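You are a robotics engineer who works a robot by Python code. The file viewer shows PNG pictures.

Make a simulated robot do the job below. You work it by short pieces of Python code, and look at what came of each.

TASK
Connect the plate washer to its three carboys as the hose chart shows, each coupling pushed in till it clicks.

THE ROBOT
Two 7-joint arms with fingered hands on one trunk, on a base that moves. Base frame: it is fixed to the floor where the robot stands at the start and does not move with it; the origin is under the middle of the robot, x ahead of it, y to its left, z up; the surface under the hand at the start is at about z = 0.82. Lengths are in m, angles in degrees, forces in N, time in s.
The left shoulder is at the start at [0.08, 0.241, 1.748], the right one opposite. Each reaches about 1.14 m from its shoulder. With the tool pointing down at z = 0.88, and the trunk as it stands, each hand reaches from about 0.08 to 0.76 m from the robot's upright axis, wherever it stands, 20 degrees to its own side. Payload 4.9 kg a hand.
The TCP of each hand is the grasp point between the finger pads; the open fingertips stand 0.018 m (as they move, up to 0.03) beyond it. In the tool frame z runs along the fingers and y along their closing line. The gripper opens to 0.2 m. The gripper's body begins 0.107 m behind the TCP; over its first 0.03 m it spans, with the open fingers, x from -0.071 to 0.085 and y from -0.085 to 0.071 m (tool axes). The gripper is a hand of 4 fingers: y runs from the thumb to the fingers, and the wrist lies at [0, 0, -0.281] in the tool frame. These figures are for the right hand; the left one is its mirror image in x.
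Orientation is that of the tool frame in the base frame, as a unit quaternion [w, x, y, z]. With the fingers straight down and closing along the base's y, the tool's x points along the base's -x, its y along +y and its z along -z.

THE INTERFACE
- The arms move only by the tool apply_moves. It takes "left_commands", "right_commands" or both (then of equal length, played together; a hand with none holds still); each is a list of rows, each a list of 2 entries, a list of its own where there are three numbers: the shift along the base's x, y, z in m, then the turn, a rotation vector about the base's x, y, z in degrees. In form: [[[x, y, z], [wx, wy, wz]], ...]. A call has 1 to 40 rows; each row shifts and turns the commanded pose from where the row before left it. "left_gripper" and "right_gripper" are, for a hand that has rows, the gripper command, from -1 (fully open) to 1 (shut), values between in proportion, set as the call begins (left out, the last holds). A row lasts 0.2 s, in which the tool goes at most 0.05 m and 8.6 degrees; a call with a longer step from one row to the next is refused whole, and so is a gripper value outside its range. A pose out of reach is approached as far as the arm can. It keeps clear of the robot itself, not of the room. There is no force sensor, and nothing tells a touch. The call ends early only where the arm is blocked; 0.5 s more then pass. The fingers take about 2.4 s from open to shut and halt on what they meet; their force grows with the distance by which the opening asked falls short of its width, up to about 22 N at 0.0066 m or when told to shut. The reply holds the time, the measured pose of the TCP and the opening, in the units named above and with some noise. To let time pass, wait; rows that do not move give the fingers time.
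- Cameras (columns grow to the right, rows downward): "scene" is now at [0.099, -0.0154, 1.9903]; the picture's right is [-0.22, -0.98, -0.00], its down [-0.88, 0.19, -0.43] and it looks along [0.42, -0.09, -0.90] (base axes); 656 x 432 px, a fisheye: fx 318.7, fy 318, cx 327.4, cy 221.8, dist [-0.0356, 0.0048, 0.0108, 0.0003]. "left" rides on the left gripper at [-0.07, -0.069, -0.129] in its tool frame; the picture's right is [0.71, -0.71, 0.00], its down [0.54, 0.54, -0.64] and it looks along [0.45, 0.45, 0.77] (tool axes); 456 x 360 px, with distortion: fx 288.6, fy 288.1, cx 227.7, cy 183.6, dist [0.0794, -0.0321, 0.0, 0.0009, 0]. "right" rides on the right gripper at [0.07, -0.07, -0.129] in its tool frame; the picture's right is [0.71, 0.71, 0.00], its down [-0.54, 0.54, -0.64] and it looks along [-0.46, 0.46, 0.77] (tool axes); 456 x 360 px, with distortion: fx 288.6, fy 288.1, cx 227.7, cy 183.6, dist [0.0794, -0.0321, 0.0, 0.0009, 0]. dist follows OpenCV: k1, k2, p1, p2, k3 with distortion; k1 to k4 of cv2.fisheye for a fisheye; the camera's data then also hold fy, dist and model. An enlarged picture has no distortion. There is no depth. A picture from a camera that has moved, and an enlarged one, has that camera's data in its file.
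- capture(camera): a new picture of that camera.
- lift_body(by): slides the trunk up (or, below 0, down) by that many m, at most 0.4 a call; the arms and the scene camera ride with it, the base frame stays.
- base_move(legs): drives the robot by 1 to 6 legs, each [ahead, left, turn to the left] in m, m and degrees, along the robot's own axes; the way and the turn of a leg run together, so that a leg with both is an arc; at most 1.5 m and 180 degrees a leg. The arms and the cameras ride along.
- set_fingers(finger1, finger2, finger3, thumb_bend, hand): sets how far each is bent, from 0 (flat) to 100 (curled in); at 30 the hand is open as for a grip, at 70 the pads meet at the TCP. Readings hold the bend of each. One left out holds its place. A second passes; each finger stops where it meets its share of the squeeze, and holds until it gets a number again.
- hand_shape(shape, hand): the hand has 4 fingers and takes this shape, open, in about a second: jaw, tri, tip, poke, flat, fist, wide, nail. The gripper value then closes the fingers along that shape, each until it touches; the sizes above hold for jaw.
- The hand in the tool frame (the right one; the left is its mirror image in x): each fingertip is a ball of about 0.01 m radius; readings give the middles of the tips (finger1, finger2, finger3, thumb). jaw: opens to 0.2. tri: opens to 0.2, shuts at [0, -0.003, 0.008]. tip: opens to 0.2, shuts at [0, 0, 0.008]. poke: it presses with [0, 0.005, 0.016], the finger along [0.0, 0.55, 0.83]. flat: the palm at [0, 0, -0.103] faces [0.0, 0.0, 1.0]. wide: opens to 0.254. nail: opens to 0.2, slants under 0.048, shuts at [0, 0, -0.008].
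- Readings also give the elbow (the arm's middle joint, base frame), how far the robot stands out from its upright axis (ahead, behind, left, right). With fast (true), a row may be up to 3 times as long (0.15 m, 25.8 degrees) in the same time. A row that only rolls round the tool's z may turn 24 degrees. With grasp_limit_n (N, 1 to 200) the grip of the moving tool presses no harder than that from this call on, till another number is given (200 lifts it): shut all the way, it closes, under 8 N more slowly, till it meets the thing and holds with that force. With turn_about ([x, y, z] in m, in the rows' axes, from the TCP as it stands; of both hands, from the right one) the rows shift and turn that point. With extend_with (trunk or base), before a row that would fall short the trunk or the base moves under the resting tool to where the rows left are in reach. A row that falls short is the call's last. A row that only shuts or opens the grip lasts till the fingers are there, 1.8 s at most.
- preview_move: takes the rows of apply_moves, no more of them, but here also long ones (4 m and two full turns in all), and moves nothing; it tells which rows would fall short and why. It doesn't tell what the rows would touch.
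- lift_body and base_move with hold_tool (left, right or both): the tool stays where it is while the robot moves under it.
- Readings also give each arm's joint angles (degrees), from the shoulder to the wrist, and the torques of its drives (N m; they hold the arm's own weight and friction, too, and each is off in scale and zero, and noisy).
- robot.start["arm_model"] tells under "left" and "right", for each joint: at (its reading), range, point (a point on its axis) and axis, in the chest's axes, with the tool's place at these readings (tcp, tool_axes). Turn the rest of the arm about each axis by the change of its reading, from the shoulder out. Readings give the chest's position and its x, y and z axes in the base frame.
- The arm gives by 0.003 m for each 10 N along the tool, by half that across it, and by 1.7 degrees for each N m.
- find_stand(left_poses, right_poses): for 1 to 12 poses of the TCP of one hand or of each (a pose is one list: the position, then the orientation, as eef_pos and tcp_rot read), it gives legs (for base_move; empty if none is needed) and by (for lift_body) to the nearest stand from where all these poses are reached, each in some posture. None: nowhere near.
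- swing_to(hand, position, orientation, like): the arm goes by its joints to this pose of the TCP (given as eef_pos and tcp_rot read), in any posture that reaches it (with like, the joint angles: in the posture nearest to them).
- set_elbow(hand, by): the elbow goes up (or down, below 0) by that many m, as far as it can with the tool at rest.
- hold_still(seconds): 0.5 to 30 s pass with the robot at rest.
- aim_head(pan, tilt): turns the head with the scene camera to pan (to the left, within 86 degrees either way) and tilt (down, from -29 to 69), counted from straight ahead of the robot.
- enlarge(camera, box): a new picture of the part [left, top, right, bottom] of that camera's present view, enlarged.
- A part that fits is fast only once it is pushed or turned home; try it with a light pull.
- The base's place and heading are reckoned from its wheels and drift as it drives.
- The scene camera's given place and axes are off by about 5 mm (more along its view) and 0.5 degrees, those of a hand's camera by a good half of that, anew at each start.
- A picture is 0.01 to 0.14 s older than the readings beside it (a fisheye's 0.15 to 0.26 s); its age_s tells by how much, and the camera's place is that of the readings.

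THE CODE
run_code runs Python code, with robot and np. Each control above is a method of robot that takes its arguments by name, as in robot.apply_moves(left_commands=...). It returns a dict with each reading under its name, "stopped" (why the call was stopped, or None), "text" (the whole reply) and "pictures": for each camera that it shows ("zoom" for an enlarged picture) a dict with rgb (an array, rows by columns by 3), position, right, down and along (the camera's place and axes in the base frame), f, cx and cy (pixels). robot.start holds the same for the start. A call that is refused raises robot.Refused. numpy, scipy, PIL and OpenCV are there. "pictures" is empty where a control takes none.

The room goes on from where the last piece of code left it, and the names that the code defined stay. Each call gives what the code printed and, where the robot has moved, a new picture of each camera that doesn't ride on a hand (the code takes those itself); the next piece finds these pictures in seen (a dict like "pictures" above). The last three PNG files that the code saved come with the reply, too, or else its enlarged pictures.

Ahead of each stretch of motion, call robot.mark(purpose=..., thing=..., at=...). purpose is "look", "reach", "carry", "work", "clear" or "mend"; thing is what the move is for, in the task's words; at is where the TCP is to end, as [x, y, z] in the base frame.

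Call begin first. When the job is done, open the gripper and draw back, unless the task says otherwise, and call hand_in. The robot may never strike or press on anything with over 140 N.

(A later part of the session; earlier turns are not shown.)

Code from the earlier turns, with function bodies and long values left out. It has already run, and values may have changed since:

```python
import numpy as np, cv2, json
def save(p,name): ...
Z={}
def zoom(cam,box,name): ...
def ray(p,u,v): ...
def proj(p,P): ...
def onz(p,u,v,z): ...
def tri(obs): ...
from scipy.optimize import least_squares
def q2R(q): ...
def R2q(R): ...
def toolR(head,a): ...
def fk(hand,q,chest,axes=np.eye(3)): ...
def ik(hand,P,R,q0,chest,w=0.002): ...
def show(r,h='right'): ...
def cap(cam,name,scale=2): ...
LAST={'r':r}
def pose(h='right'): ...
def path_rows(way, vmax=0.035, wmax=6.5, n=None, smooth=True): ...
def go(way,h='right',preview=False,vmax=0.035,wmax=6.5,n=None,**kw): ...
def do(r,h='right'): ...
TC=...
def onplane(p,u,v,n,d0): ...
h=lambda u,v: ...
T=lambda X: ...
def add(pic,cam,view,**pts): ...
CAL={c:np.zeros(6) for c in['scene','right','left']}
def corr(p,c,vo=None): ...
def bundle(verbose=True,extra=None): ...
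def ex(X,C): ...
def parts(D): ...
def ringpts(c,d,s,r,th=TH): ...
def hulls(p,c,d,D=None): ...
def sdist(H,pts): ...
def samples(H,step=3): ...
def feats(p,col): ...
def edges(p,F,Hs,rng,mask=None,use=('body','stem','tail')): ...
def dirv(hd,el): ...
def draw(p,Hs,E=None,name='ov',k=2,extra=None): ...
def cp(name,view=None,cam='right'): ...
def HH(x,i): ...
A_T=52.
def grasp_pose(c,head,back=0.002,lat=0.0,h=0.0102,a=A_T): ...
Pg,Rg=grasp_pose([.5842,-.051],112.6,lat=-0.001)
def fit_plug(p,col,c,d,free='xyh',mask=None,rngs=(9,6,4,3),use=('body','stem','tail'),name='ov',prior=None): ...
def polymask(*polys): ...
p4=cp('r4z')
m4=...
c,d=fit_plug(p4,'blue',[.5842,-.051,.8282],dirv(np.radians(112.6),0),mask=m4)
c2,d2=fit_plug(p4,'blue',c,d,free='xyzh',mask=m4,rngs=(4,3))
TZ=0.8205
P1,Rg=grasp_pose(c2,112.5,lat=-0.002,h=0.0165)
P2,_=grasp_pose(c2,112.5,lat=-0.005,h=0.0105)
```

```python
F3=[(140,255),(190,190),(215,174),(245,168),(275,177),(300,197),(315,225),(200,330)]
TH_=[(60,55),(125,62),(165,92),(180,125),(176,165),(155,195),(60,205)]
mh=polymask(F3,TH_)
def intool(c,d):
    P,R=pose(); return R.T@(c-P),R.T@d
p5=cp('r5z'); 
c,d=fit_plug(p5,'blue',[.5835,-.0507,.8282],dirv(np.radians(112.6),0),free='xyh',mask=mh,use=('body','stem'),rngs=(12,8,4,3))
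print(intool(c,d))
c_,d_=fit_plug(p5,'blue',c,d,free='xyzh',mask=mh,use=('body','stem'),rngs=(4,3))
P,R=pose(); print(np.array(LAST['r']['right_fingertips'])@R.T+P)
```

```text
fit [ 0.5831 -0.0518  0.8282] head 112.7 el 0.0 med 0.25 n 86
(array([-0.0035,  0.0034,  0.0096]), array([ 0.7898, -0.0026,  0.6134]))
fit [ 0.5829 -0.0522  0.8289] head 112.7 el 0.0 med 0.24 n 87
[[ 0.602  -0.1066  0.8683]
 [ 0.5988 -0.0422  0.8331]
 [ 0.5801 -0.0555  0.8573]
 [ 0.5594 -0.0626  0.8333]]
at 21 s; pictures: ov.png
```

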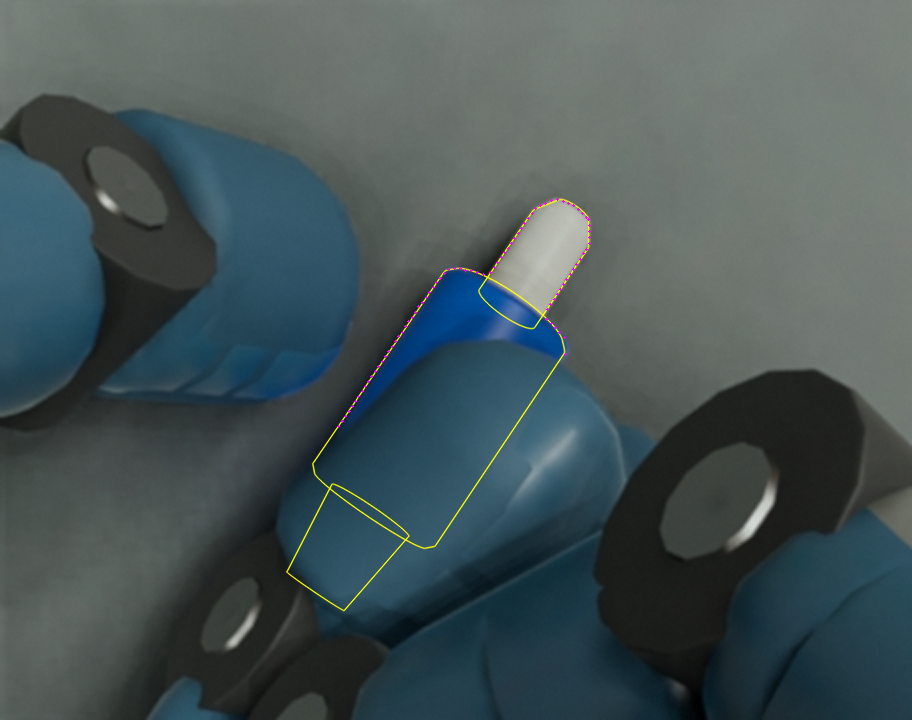

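```python
def step(v,w=(0,0,0),n=1,**kw):
    r=robot.apply_moves(right_commands=[[(np.array(v)/n).tolist(),(np.array(w)/n).tolist()]]*n,**kw); return do(r)
r=step(np.array([0,0,-0.0015])-Rg[:,1]*0.001-dirv(np.radians(112.5),0)*0.0015)
P,R=pose(); print(np.array(LAST['r']['right_fingertips'])@R.T+P)
zoom('right',[170,90,300,220],'r6z'); p6=cp('r6z')
c,d=fit_plug(p6,'blue',c,d,free='xyh',mask=mh,use=('body','stem'),rngs=(12,8,4,3)); print(intool(c,d))
```

```text
t 21.5 stopped None pos [0.5798, -0.0578, 0.8371] rot [-0.27, 0.523, 0.787, 0.183] bend [100.0, 65.0, 82.0, 64.0] open 0.0552
 tips [[-0.0246, 0.0, -0.0576], [0.0006, 0.022, 0.0082], [0.0126, -0.0007, -0.0148], [-0.001, -0.0226, 0.005]]
 q [31.1, 29.6, -68.8, 50.1, 71.1, -71.2, -17.5] tau [1.03, 22.18, 3.45, 6.34, -0.49, 0.12, 0.25] chest [0.0047, 0.002, 1.6484]
[[ 0.6008 -0.1085  0.8673]
 [ 0.598  -0.0442  0.8311]
 [ 0.5787 -0.0574  0.8565]
 [ 0.5581 -0.0644  0.8324]]
fit [ 0.5829 -0.0518  0.8282] head 112.7 el 0.0 med 0.27 n 90
(array([-0.0021,  0.0051,  0.0097]), array([ 0.7871, -0.0002,  0.6168]))
at 22 s; pictures: scene, r6z.png, ov.png
```

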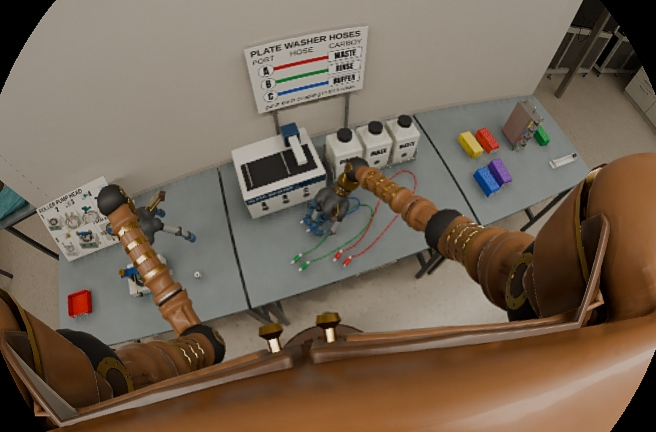

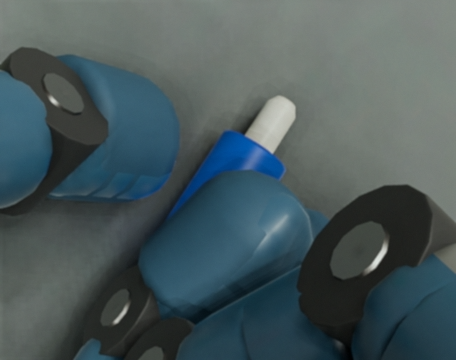

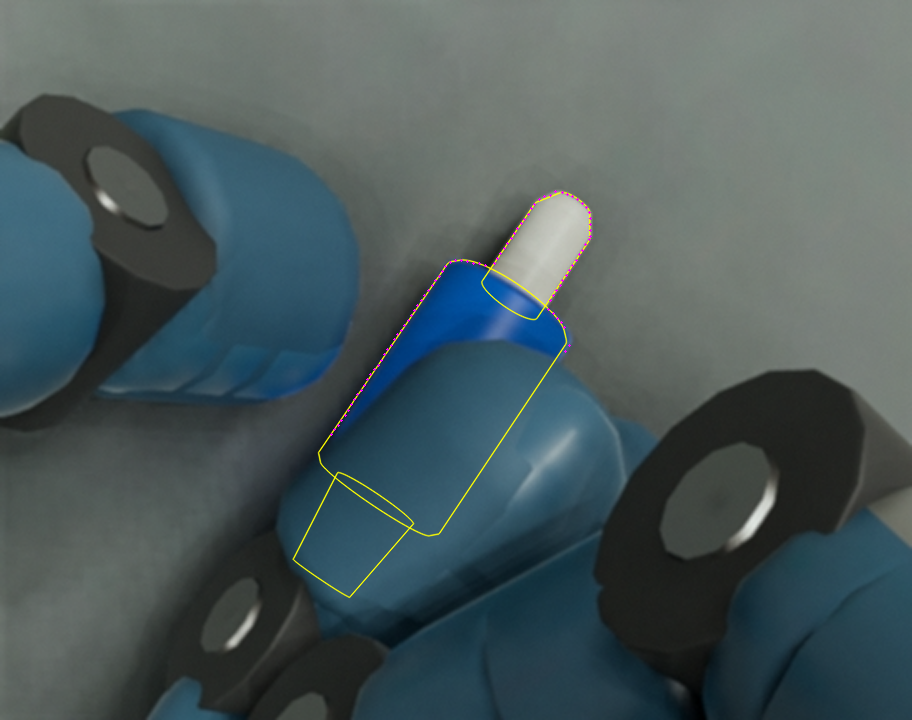

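```python
r=step(-dirv(np.radians(112.5),0)*0.002+[0,0,-0.0003])
r=do(robot.set_fingers(finger2=70,thumb_bend=70,hand='right'))
zoom('right',[170,90,300,220],'r7z'); p7=cp('r7z')
P,R=pose(); print(np.array(LAST['r']['right_fingertips'])@R.T+P)
zoom('scene',[290,200,345,255],'s7')
```

```text
t 22.2 stopped None pos [0.5809, -0.0604, 0.8378] rot [-0.271, 0.523, 0.787, 0.184] bend [100.0, 65.0, 82.0, 64.0] open 0.0552
 tips [[-0.0246, 0.0, -0.0576], [0.0007, 0.0228, 0.0081], [0.0126, -0.0007, -0.0148], [-0.001, -0.0226, 0.005]]
 q [31.0, 29.7, -68.7, 49.7, 71.3, -71.3, -18.0] tau [1.19, 22.73, 3.15, 5.77, -0.75, 0.44, 0.29] chest [0.0051, 0.0009, 1.6484]
t 23.6 stopped None pos [0.5822, -0.0634, 0.8379] rot [-0.27, 0.524, 0.786, 0.183] bend [100.0, 65.0, 82.0, 74.0] open 0.0552
 tips [[-0.0246, 0.0, -0.0576], [0.0025, 0.0193, 0.0113], [0.0126, -0.0007, -0.0148], [-0.0002, -0.0067, 0.0081]]
 q [31.2, 29.8, -68.7, 49.9, 71.2, -71.5, -17.7] tau [-0.86, 19.28, 2.54, 6.96, -0.41, 1.05, 0.22] chest [0.0049, -0.0009, 1.6486]
[[ 0.6031 -0.1142  0.8681]
 [ 0.5966 -0.0477  0.8306]
 [ 0.5812 -0.063   0.8573]
 [ 0.5742 -0.0615  0.8314]]
at 24 s; pictures: scene, r7z.png, s7.png
```

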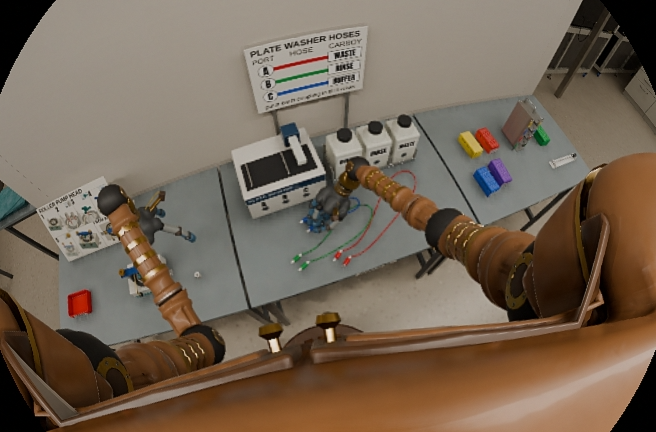

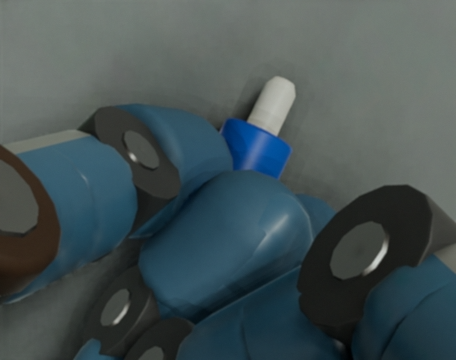

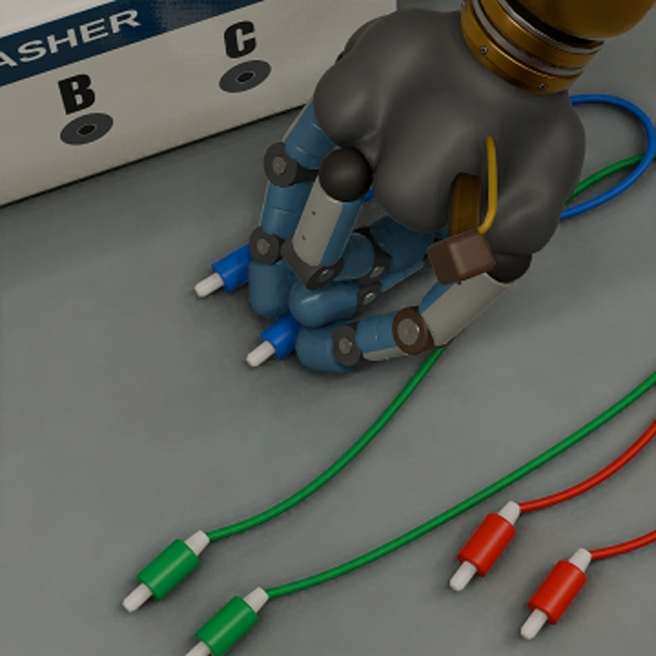

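```python
TH2=[(90,105),(135,102),(190,110),(220,128),(235,155),(232,175),(150,240)]
mh=polymask(F3,TH2)
c,d=fit_plug(p7,'blue',[.583,-.0518,.8282],dirv(np.radians(118),0),free='xyh',mask=mh,use=('body','stem'),rngs=(16,12,8,4,3)); print(intool(c,d))
c_,d_=fit_plug(p7,'blue',c,d,free='xyzhe',mask=mh,use=('body','stem'),rngs=(4,3)); print(intool(c_,d_))
r=do(robot.hold_still(seconds=0.5))
```

```text
fit [ 0.5838 -0.0524  0.8282] head 122.3 el 0.0 med 0.50 n 68
(array([0.0015, 0.0056, 0.0136]), array([ 0.7761, -0.1696,  0.6074]))
fit [ 0.5829 -0.0538  0.831 ] head 121.3 el -2.0 med 0.38 n 67
(array([0.0025, 0.0043, 0.0107]), array([ 0.7558, -0.1529,  0.6367]))
t 24.1 stopped None pos [0.5838, -0.0612, 0.8384] rot [-0.27, 0.525, 0.787, 0.183] bend [100.0, 66.0, 82.0, 70.0] open 0.0561
 tips [[-0.0246, 0.0, -0.0576], [0.002, 0.0177, 0.0104], [0.0126, -0.0007, -0.0148], [-0.0005, -0.0125, 0.0082]]
 q [31.0, 29.9, -68.6, 49.8, 71.3, -71.3, -17.7] tau [-0.75, 18.47, 1.45, 5.18, -0.71, -0.41, 0.24] chest [0.0061, 0.0002, 1.6494]
at 24 s; pictures: scene, ov.png
```

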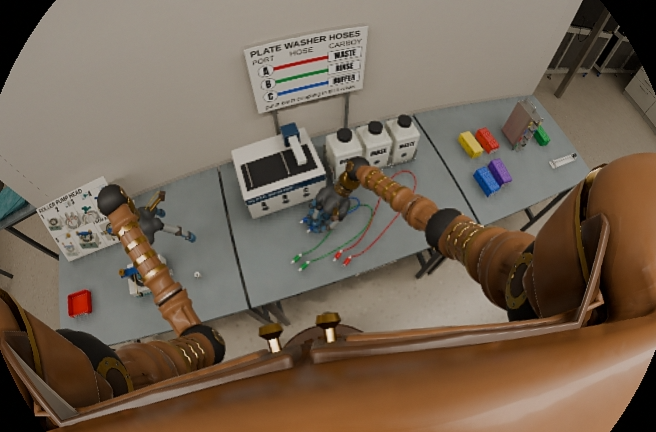

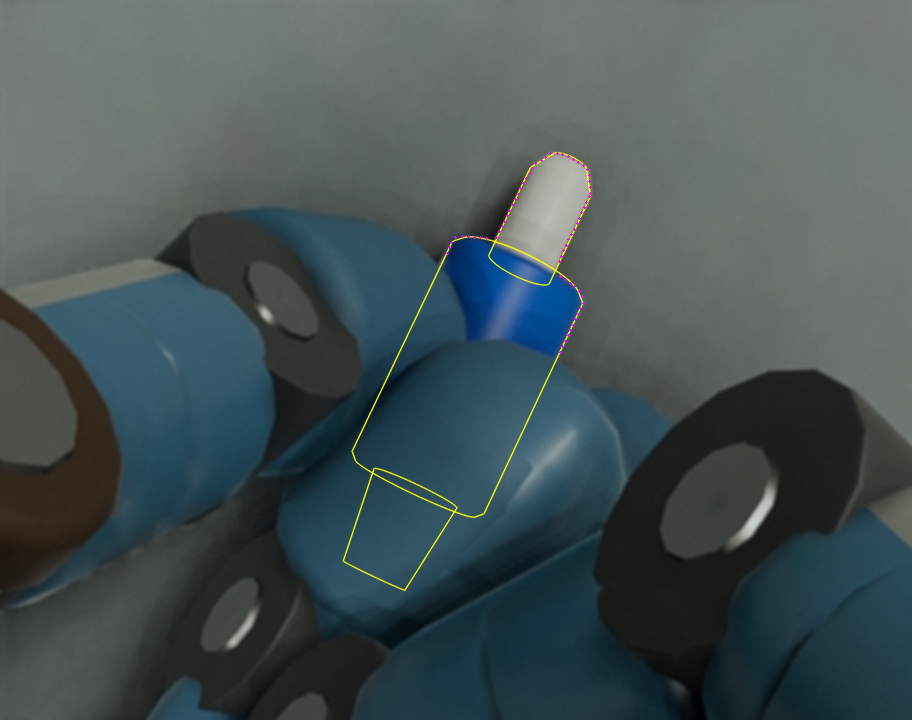

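```python
zoom('right',[170,90,300,220],'r8z')
robot.mark(purpose='carry',thing='blue hose coupling to the BUFFER carboy',at=[0.76,-0.234,0.88])
P,R=pose()
r=go([(P+[-0.003,-0.002,0.035],R)],vmax=0.012)
zoom('right',[170,90,300,220],'r9z'); zoom('scene',[290,190,355,255],'s9')
```

```text
t 25.6 stopped None pos [0.5788, -0.0632, 0.8698] rot [-0.269, 0.525, 0.787, 0.18] bend [100.0, 67.0, 82.0, 72.0] open 0.0515
 tips [[-0.0245, -0.0002, -0.0582], [-0.0075, 0.0138, 0.0099], [0.0134, 0.0001, -0.0158], [0.0, -0.0047, 0.0038]]
 q [37.3, 28.0, -70.5, 59.3, 66.9, -76.0, -12.6] tau [-0.43, 21.74, 4.65, 10.05, 1.37, -0.32, 0.15] chest [0.0061, 0.0003, 1.6478]
at 26 s; pictures: scene, r8z.png, r9z.png, s9.png
```

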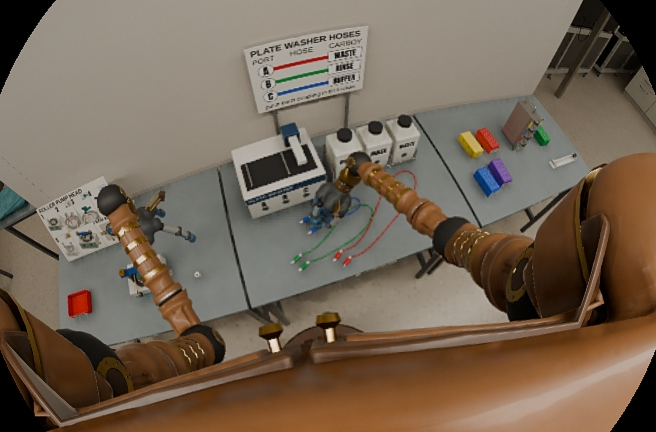

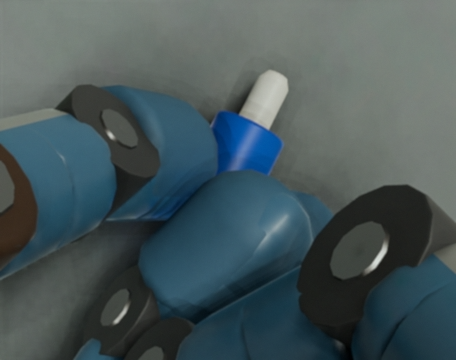

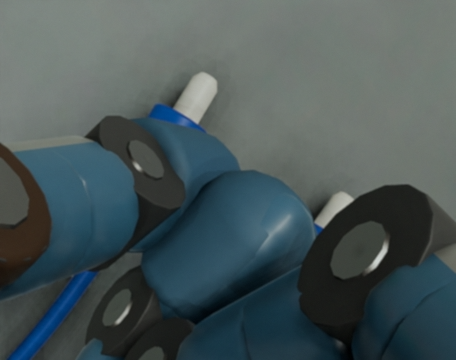

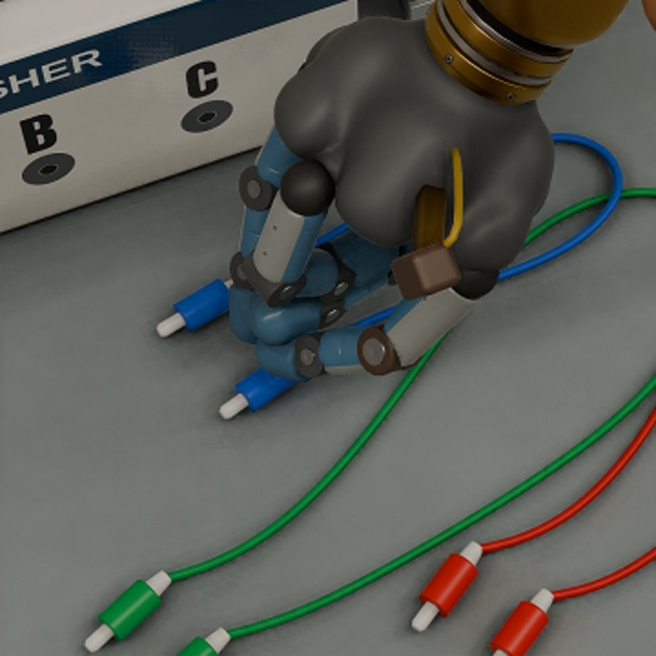

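```python
def toolcam(p,P,R):
    q=dict(p); q['position']=R.T@(p['position']-P)
    for k in['right','down','along']: q[k]=R.T@p[k]
    return q
# fixed nominal camera in the tool frame
def tcam(name):
    q=dict(Z[name]); 
    for k in['position','right','down','along']: q[k]=TCN[k]
    return corr(q,CAL['right'])
TCN=dict(position=np.array([0.0701,-0.0695,-0.129]),right=TC['right'],down=TC['down'],along=TC['along'])
P,R=pose(); q=toolcam(Z['r9z'],P,R); print(q['position'],q['right'],q['down'],q['along'])
def circ(p,X,r):
    d=X-p['position']; d/=np.linalg.norm(d); return proj(p,ringpts(X,d,0,r))
tips={'r6z':[[0.0006,0.022,0.0082],[0.0126,-0.0007,-0.0148],[-0.001,-0.0226,0.005]],'r7z':[[0.0025,0.0193,0.0113],[0.0126,-0.0007,-0.0148],[-0.0002,-0.0067,0.0081]],'r8z':[[0.002,0.0177,0.0104],[0.0126,-0.0007,-0.0148],[-0.0005,-0.0125,0.0082]]}
for k,v in tips.items():
    t=tcam(k); draw(t,[circ(t,np.array(X),0.01) for X in v],name='ov_'+k)
p9=cp('r9z'); m9=polymask([(60,140),(100,112),(160,120),(205,132),(240,165),(200,300),(60,300)])
c,d=fit_plug(p9,'blue',[.582,-.0518,.8282],dirv(np.radians(118),0),free='xyh',mask=m9,use=('body','stem'),rngs=(20,16,12,8,4,3),name=None)
```

```text
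[ 0.0675 -0.0704 -0.1291] [ 0.7068  0.7073 -0.0004] [-0.542   0.5413 -0.6428] [-0.4544  0.4545  0.7661]
fit [ 0.5745 -0.0577  0.8282] head 115.6 el 0.0 med 0.23 n 48
at 26 s; pictures: ov_r6z.png, ov_r7z.png, ov_r8z.png
```

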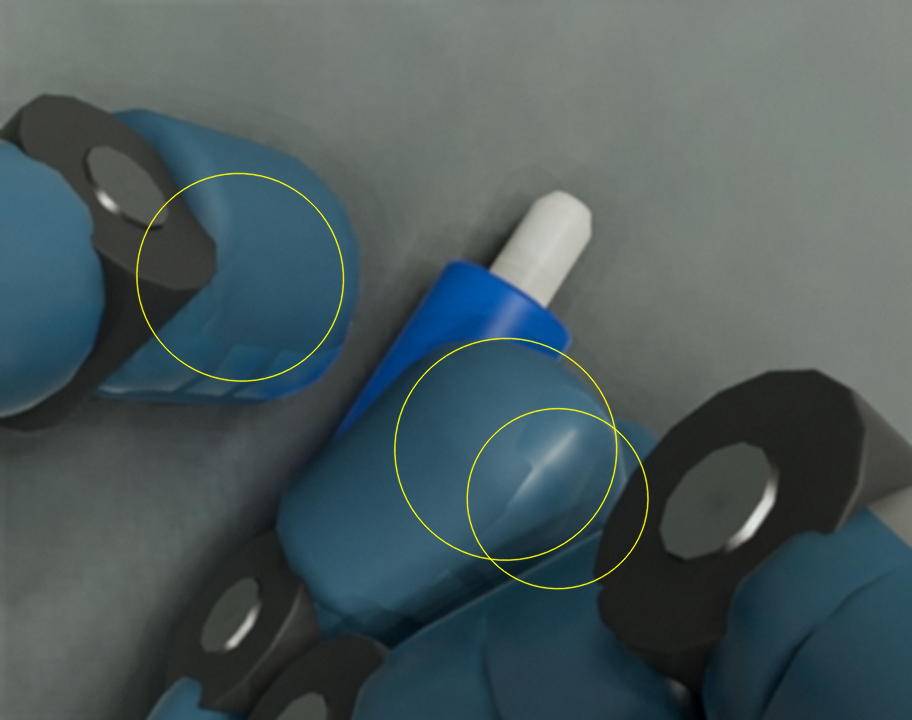

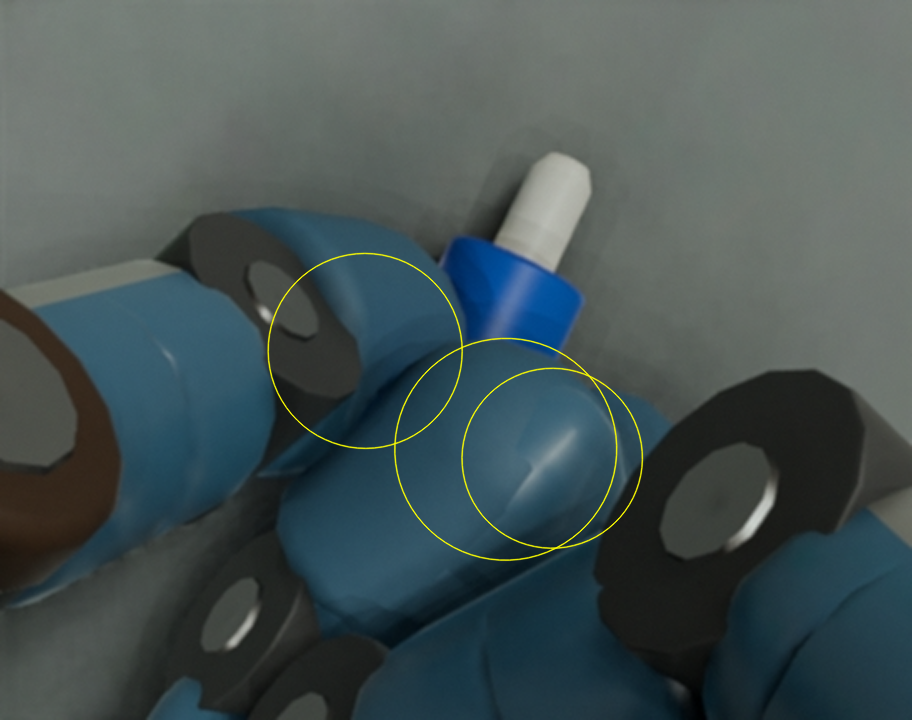

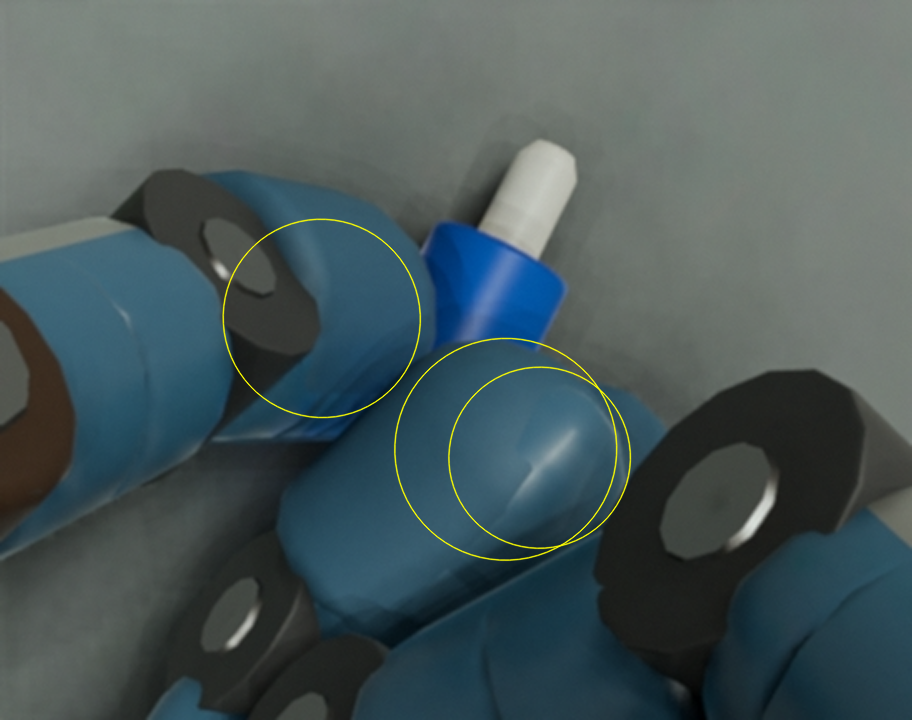

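```python
robot.mark(purpose='mend',thing='coupling of the blue hose',at=[0.577,-0.063,0.836])
r=do(robot.set_fingers(finger2=63.5,thumb_bend=63.5,hand='right'))
def campose(name):
    # TCP pose from the camera's own pose
    p=Z[name]; B=np.stack([p['right'],p['down'],p['along']],1); Bn=np.stack([TCN[k] for k in['right','down','along']],1)
    u,_,v=np.linalg.svd(B@Bn.T); R=u@v; return np.array(p['position'])-R@TCN['position'],R
zoom('right',[150,80,300,230],'r10z'); print(campose('r10z')[0])
zoom('scene',[290,190,355,255],'s10')
```

```text
t 26.9 stopped None pos [0.5788, -0.0631, 0.8697] rot [-0.27, 0.525, 0.787, 0.179] bend [100.0, 62.0, 82.0, 64.0] open 0.0568
 tips [[-0.0245, -0.0002, -0.0582], [-0.0009, 0.029, 0.0095], [0.0134, 0.0001, -0.0158], [0.0002, -0.0238, 0.0044]]
 q [37.2, 28.0, -70.5, 59.2, 67.0, -76.0, -12.7] tau [0.28, 21.75, 4.84, 10.22, 1.23, -0.19, 0.14] chest [0.0061, 0.0003, 1.6478]
[ 0.5786 -0.0657  0.8681]
at 27 s; pictures: scene, r10z.png, s10.png
```

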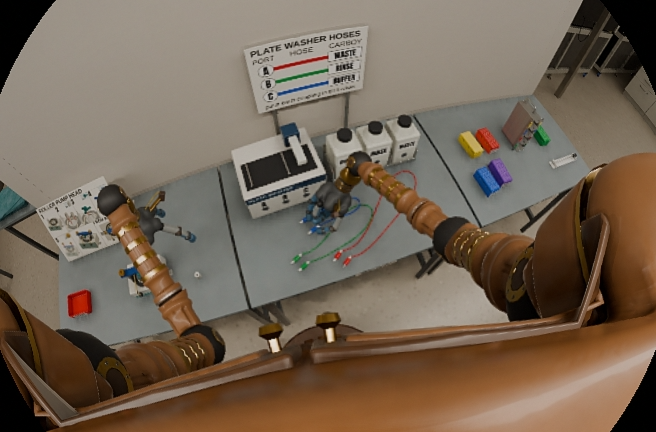

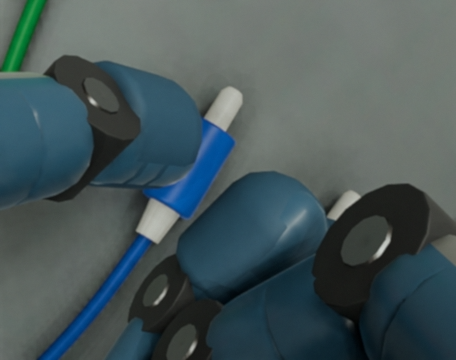

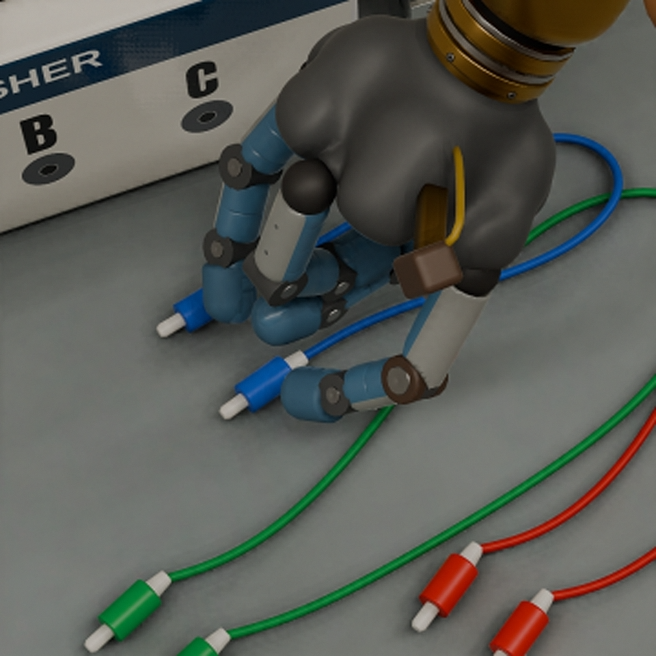

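```python
TCN['position']=np.array([0.0700,-0.0695,-0.129])
for k in ['right0','r1','r2','r3','r4z','r5z','r6z','r7z','r8z','r9z','r10z']:
    P,R=campose(k); print(k,P,'pitch %.2f'%np.degrees(np.arcsin(-R[2,2])),'roll %.2f'%np.degrees(np.arcsin(R[2,1])),'head %.2f'%np.degrees(np.arctan2(R[1,2],R[0,2])), [ (R@np.array(X)+P).round(4).tolist() for X in tips.get(k,[])[::2]])
p10=cp('r10z'); m10=polymask([(60,55),(110,60),(165,76),(192,100),(202,130),(196,168),(170,188),(60,195)],[(176,250),(215,200),(250,174),(290,175),(325,205),(200,330)])
c,d=fit_plug(p10,'blue',c,d,free='xyh',mask=m10,rngs=(8,4,3))
c_,d_=fit_plug(p10,'blue',c,d,free='xyzh',mask=m10,rngs=(4,3))
```

```text
right0 [ 0.546  -0.4265  1.1545] pitch 89.94 roll -0.00 head -2.77 []
r1 [ 0.5441 -0.424   1.1555] pitch 89.94 roll 0.05 head 125.80 []
r2 [ 0.5602 -0.0733  1.0753] pitch 48.16 roll -0.15 head 112.40 []
r3 [ 0.5592 -0.0733  0.9739] pitch 48.29 roll -0.18 head 112.30 []
r4z [ 0.5859 -0.0577  0.8678] pitch 52.13 roll -0.04 head 112.57 []
r5z [ 0.5812 -0.0582  0.8353] pitch 52.18 roll 0.14 head 112.36 []
r6z [ 0.5811 -0.0596  0.8367] pitch 51.92 roll 0.29 head 112.14 [[0.5993, -0.0461, 0.8308], [0.5594, -0.0661, 0.8321]]
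r7z [ 0.5821 -0.0644  0.8378] pitch 51.90 roll 0.22 head 112.32 [[0.5966, -0.0488, 0.8305], [0.5741, -0.0625, 0.8312]]
r8z [ 0.5831 -0.0619  0.8375] pitch 51.90 roll 0.27 head 112.13 [[0.5964, -0.0478, 0.8306], [0.5698, -0.0624, 0.8307]]
r9z [ 0.5786 -0.0656  0.8682] pitch 52.25 roll -0.04 head 112.53 []
r10z [ 0.5785 -0.0656  0.8681] pitch 52.21 roll -0.03 head 112.55 []
fit [ 0.5747 -0.0575  0.8282] head 116.5 el 0.0 med 0.24 n 102
fit [ 0.5748 -0.0575  0.8281] head 116.4 el 0.0 med 0.24 n 102
at 27 s; pictures: ov.png
```

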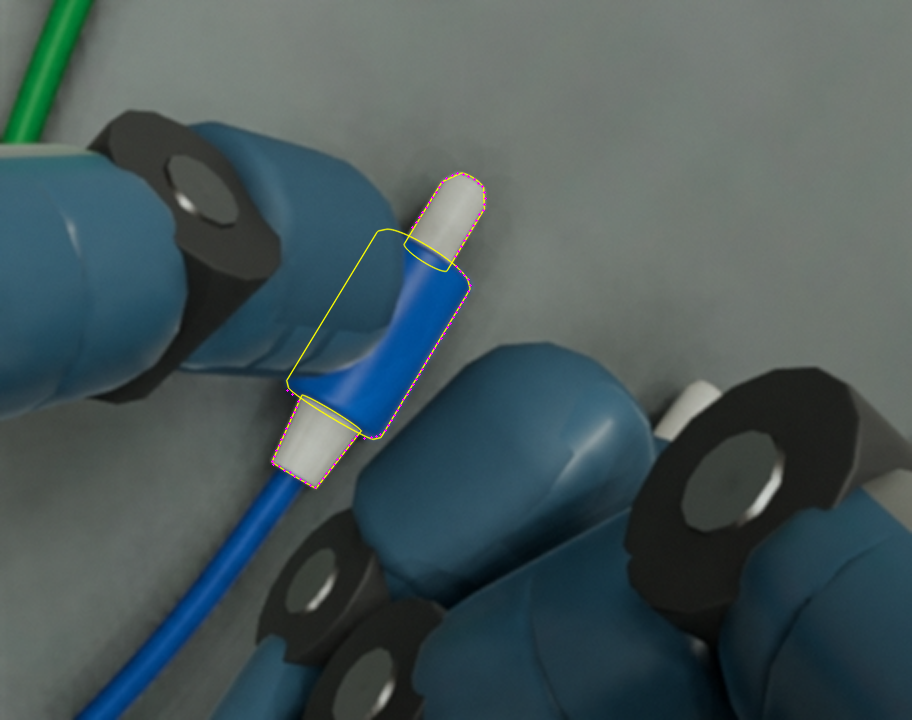

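```python
# "level" hand frame: X forward along the coupling, Y left, Z up, origin between the shut tips
RL=toolR(0,A_T); OL=np.array([0,0,0.008])
def L(X): return (np.array(X)-OL)@RL.T
def lcam(name):
    q=tcam(name); q['position']=L(q['position'])
    for k in['right','down','along']: q[k]=RL@q[k]
    return q
masks={'r6z':polymask(F3,TH_),'r7z':polymask(F3,TH2),'r8z':polymask(F3,[(75,90),(120,85),(170,93),(200,112),(218,145),(218,175),(150,240)])}
for k,init in {'r6z':([0,-.005,-.003],0),'r7z':([.004,-.005,-.003],9),'r8z':([.005,-.003,-.003],6)}.items():
    print(k,'tips',L(tips[k])[::2].round(4).tolist())
    c1,d1=fit_plug(lcam(k),'blue',init[0],dirv(np.radians(init[1]),0),free='xyh',mask=masks[k],use=('body','stem'),rngs=(16,12,8),name=None)
    fit_plug(lcam(k),'blue',c1,d1,free='xyzh',mask=masks[k],use=('body','stem'),rngs=(5,3),name='ov_'+k)
```

```text
r6z tips [[0.0006, -0.022, 0.0002], [-0.0026, 0.0226, 0.0017]]
fit [ 0.0019 -0.0049 -0.003 ] head 0.1 el 0.0 med 0.28 n 93
fit [ 0.001  -0.0038 -0.0003] head 0.5 el 0.0 med 0.25 n 92
r7z tips [[0.004, -0.0193, -0.0011], [-0.0001, 0.0067, -0.0002]]
fit [ 0.0055 -0.006  -0.003 ] head 9.8 el 0.0 med 0.45 n 67
fit [ 0.0051 -0.0054 -0.0018] head 9.7 el 0.0 med 0.47 n 68
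r8z tips [[0.0031, -0.0177, -0.0007], [-0.0003, 0.0125, -0.0005]]
fit [ 0.0053 -0.0032 -0.003 ] head 8.5 el 0.0 med 0.48 n 72
fit [ 0.005  -0.0028 -0.0021] head 8.4 el 0.0 med 0.46 n 72
at 27 s; pictures: ov_r6z.png, ov_r7z.png, ov_r8z.png
```

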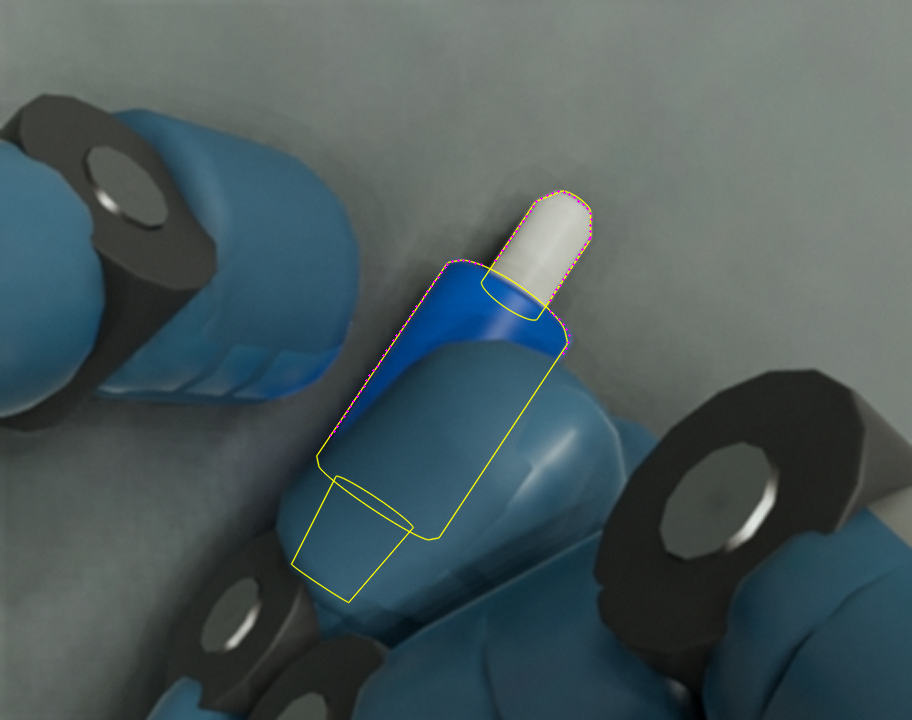

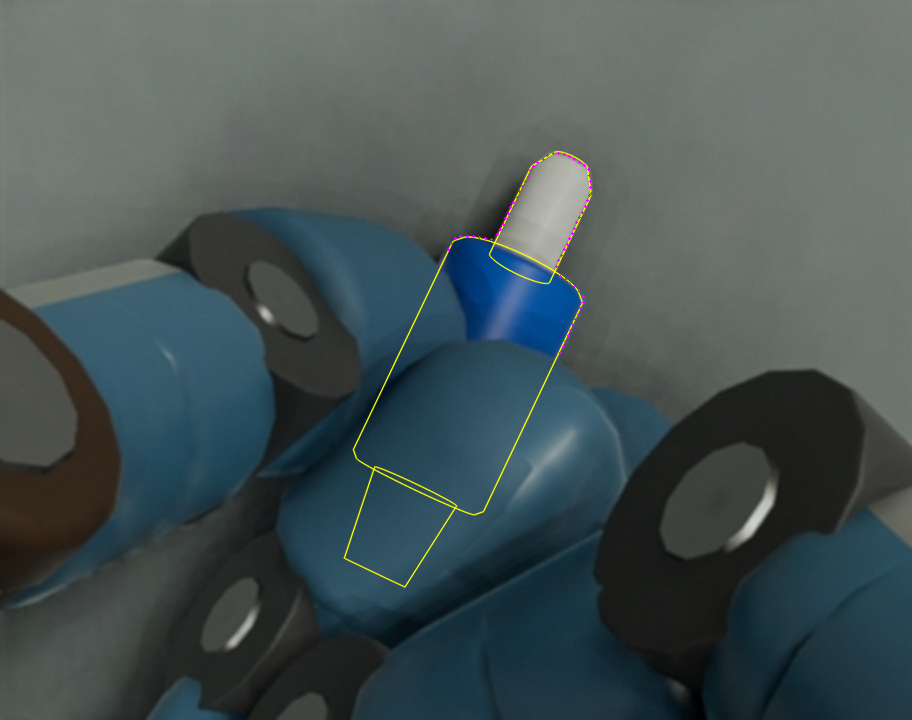

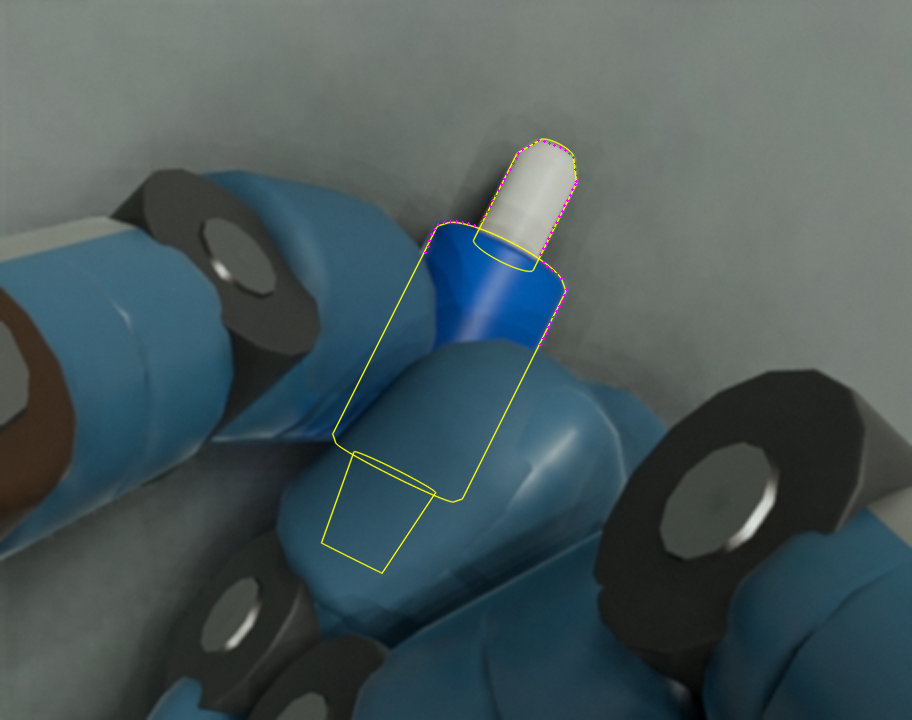

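```python
def gofrom(P0R0,way,vmax=0.035,wmax=6.5,n=None,**kw):
    rows=path_rows([P0R0]+list(way),vmax,wmax,n); return do(robot.apply_moves(right_commands=rows,**kw))
Pg,Rg=grasp_pose(c_,116.4,back=0.001,lat=-0.0015,h=0.0105)
P,R=campose('r10z')
r=gofrom((P,R),[(Pg+[0,0,0.015],Rg),(Pg,Rg)],vmax=0.008,grasp_limit_n=5)
zoom('right',[170,90,300,220],'r11z'); print(L(r['right_fingertips']))
c1,d1=fit_plug(lcam('r11z'),'blue',[.001,-.0015,-.003],dirv(0,0),free='xyh',mask=masks['r6z'],use=('body','stem'),rngs=(16,12,8),name=None)
c1,d1=fit_plug(lcam('r11z'),'blue',c1,d1,free='xyzh',mask=masks['r6z'],use=('body','stem'),rngs=(5,3))
```

```text
t 28.5 stopped None pos [0.5769, -0.0618, 0.8392] rot [-0.278, 0.498, 0.802, 0.174] bend [100.0, 63.0, 82.0, 69.0] open 0.0557
 tips [[-0.0245, -0.0002, -0.0582], [-0.0001, 0.0273, 0.0081], [0.0134, 0.0001, -0.0158], [-0.0007, -0.0258, 0.0032]]
 q [29.5, 30.3, -67.8, 48.6, 71.3, -73.3, -20.5] tau [0.33, 23.64, 4.05, 9.28, 1.12, -0.29, 0.2] chest [0.0063, 0.0004, 1.6478]
[[-0.0601  0.0002  0.0371]
 [-0.     -0.0273 -0.0001]
 [-0.0041 -0.0001  0.027 ]
 [-0.0035  0.0258  0.0034]]
fit [ 0.0008 -0.0004 -0.003 ] head -0.5 el 0.0 med 0.26 n 87
fit [ 0.0002  0.0003 -0.0013] head -0.3 el 0.0 med 0.31 n 89
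at 29 s; pictures: scene, r11z.png, ov.png
```

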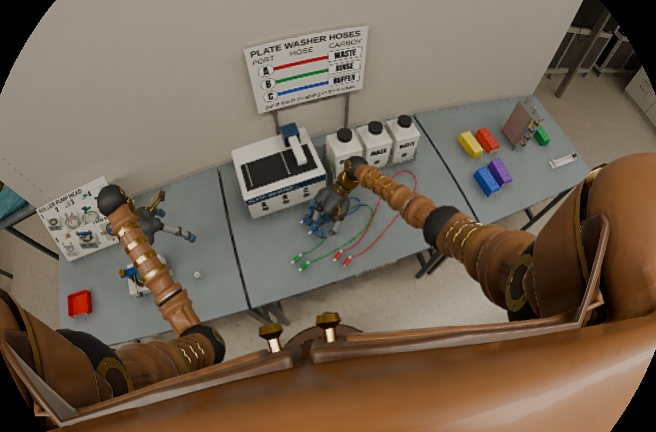

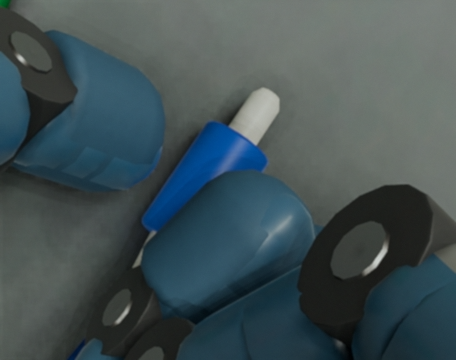

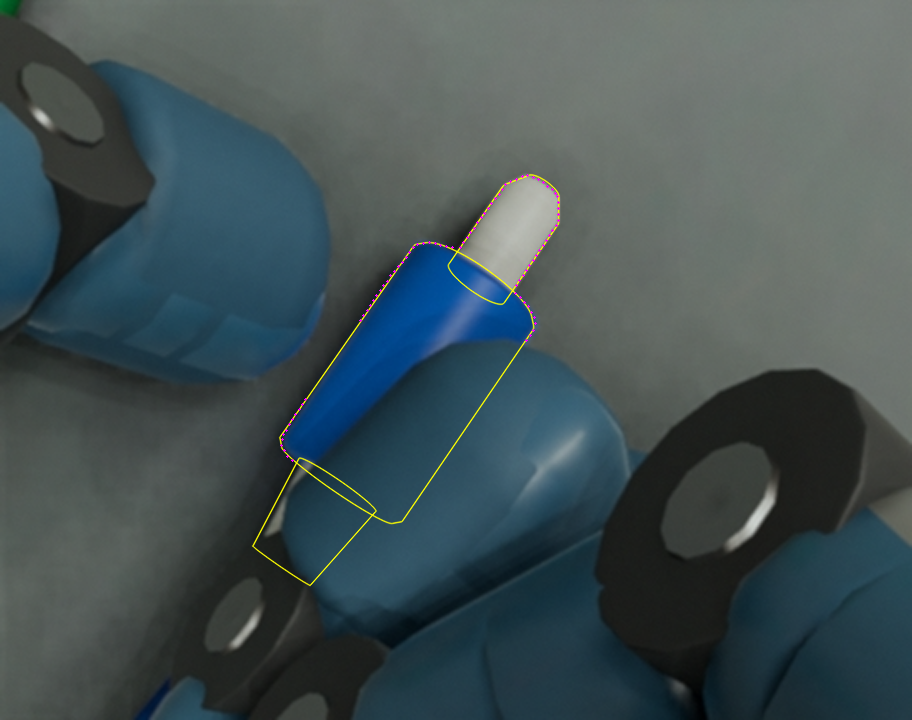

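```python
r=do(robot.set_fingers(finger2=69,thumb_bend=69,hand='right')); print(L(r['right_fingertips']))
zoom('right',[170,90,300,220],'r12z')
r=do(robot.hold_still(seconds=0.7)); print(L(r['right_fingertips']))
zoom('right',[170,90,300,220],'r13z'); zoom('scene',[290,200,345,255],'s13')
```

```text
t 29.9 stopped None pos [0.5766, -0.0617, 0.8391] rot [-0.278, 0.499, 0.802, 0.174] bend [100.0, 65.0, 82.0, 68.0] open 0.049
 tips [[-0.0245, -0.0002, -0.0582], [-0.0001, 0.0221, 0.0068], [0.0134, 0.0001, -0.0158], [0.0001, -0.0129, 0.0006]]
 q [29.5, 30.3, -67.9, 48.7, 71.2, -73.3, -20.4] tau [0.23, 24.35, 4.22, 9.81, 1.12, -0.39, 0.15] chest [0.0062, 0.0004, 1.6478]
[[-0.0601  0.0002  0.0371]
 [-0.0008 -0.0221  0.0009]
 [-0.0041 -0.0001  0.027 ]
 [-0.0045  0.0129  0.0059]]
t 30.6 stopped None pos [0.5766, -0.062, 0.8395] rot [-0.279, 0.499, 0.802, 0.174] bend [100.0, 66.0, 82.0, 68.0] open 0.0491
 tips [[-0.0245, -0.0002, -0.0582], [0.0002, 0.0201, 0.0087], [0.0134, 0.0001, -0.0158], [0.001, -0.0082, 0.001]]
 q [29.6, 30.3, -67.9, 48.7, 71.2, -73.3, -20.4] tau [0.06, 23.7, 3.74, 9.52, 0.95, -0.21, 0.18] chest [0.006, 0.0003, 1.6478]
[[-0.0601  0.0002  0.0371]
 [ 0.0006 -0.0201 -0.0004]
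 [-0.0041 -0.0001  0.027 ]
 [-0.0035  0.0082  0.0061]]
at 31 s; pictures: scene, r12z.png, r13z.png, s13.png
```

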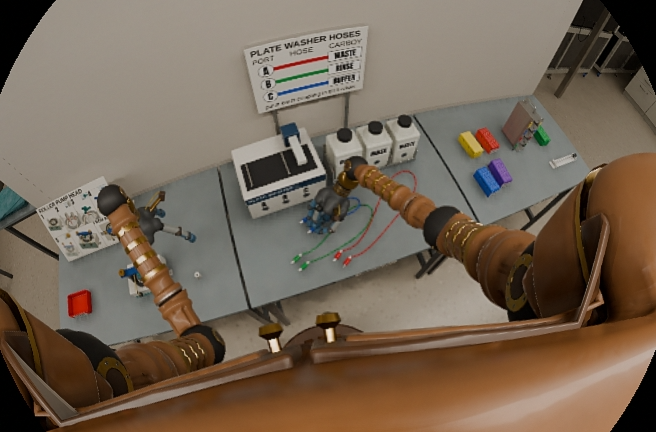

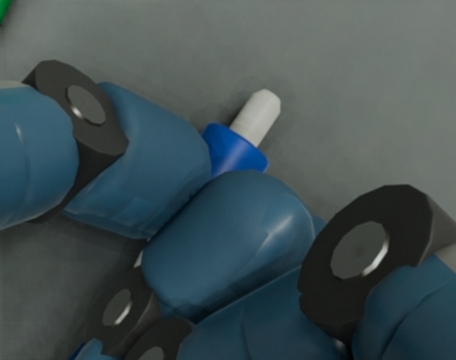

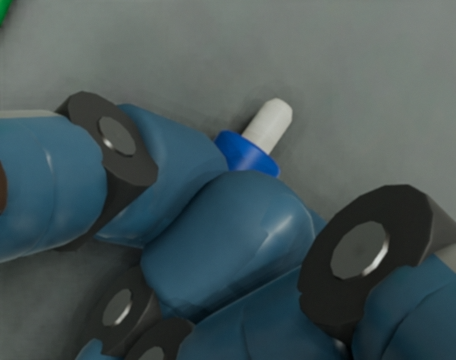

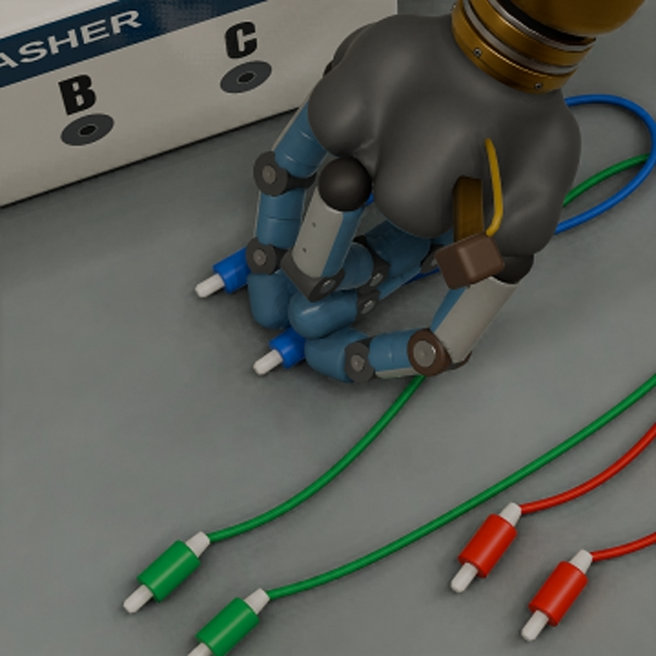

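```python
for k,(uv,tip) in {'r6z':((63,92),(-.0226,.005)),'r7z':((141,149),(-.0067,.0081)),'r8z':((119,128),(-.0125,.0082)),'r9z':((146,159),(-.0047,.0038)),'r10z':((101,94),(-.0238,.0044)),'r11z':((32,50),(-.0258,.0032)),'r12z':((85,104),(-.0129,.0006)),'r13z':((116,136),(-.0082,.001))}.items():
    X=onplane(tcam(k),*uv,[1,0,0],0.0125); v=np.array(tip)-X[1:]; print(k,X,'len %.4f ang %.1f'%(np.linalg.norm(v),np.degrees(np.arctan2(v[0],v[1]))))
print(r['text']); cap('right','r13')
print(campose('r11z')[0],campose('r13z')[0])
```

```text
r6z [ 0.0125 -0.0429 -0.0208] len 0.0328 ang 38.2
r7z [ 0.0125 -0.0272 -0.0193] len 0.0342 ang 36.9
r8z [ 0.0125 -0.032  -0.0184] len 0.0330 ang 36.3
r9z [ 0.0125 -0.026  -0.0209] len 0.0326 ang 40.8
r10z [ 0.0125 -0.0447 -0.0199] len 0.0320 ang 40.8
r11z [ 0.0125 -0.0496 -0.0164] len 0.0308 ang 50.4
r12z [ 0.0125 -0.0388 -0.0193] len 0.0327 ang 52.5
r13z [ 0.0125 -0.0323 -0.0212] len 0.0327 ang 47.4
clock: 30.6
left_eef_pos: [0.5213, 0.4407, 1.061]
left_tcp_rot: [-0.001, 0.0, 1.0, 0.001]
left_opening: 0.1998
left_shape: jaw
left_bend: [30.0, 30.0, 30.0, 30.0]
left_fingertips: [[-0.1104, 0.0, 0.0086], [0.0, 0.1097, 0.0086], [0.1106, 0.0001, 0.0081], [-0.0001, -0.1108, 0.0083]]
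left_joint angles: [8.7, 6.4, 17.1, 108.8, -2.1, -114.7, 63.4]
left_joint torques: [0.75, 18.23, 0.7, 10.82, 0.03, 0.28, 0.12]
left_elbow: [0.1656, 0.2629, 1.2081]
right_eef_pos: [0.5766, -0.062, 0.8395]
right_tcp_rot: [-0.279, 0.499, 0.802, 0.174]
right_opening: 0.0491
right_shape: fingers
right_bend: [100.0, 66.0, 82.0, 68.0]
right_fingertips: [[-0.0245, -0.0002, -0.0582], [0.0002, 0.0201, 0.0087], [0.0134, 0.0001, -0.0158], [0.001, -0.0082, 0.001]]
right_joint angles: [29.6, 30.3, -67.9, 48.7, 71.2, -73.3, -20.4]
right_joint torques: [0.06, 23.7, 3.74, 9.52, 0.95, -0.21, 0.18]
right_elbow: [0.3078, -0.3271, 1.2688]
trunk travel left (down, up): [-0.666, 0.174]
robot x, y, heading: [0.0006, -0.0036, -0.0]
stands out: [0.702, 0.3, 0.562, 0.414]
chest position: [0.006, 0.0003, 1.6478]
chest axes: [[1.0, 0.0, -0.0035], [0.0, 1.0, -0.0003], [0.0035, 0.0003, 1.0]]
head pan, tilt: [-12.4, 64.3]
[ 0.5769 -0.0617  0.8383] [ 0.5767 -0.0618  0.8386]
at 31 s; pictures: r13.png
```

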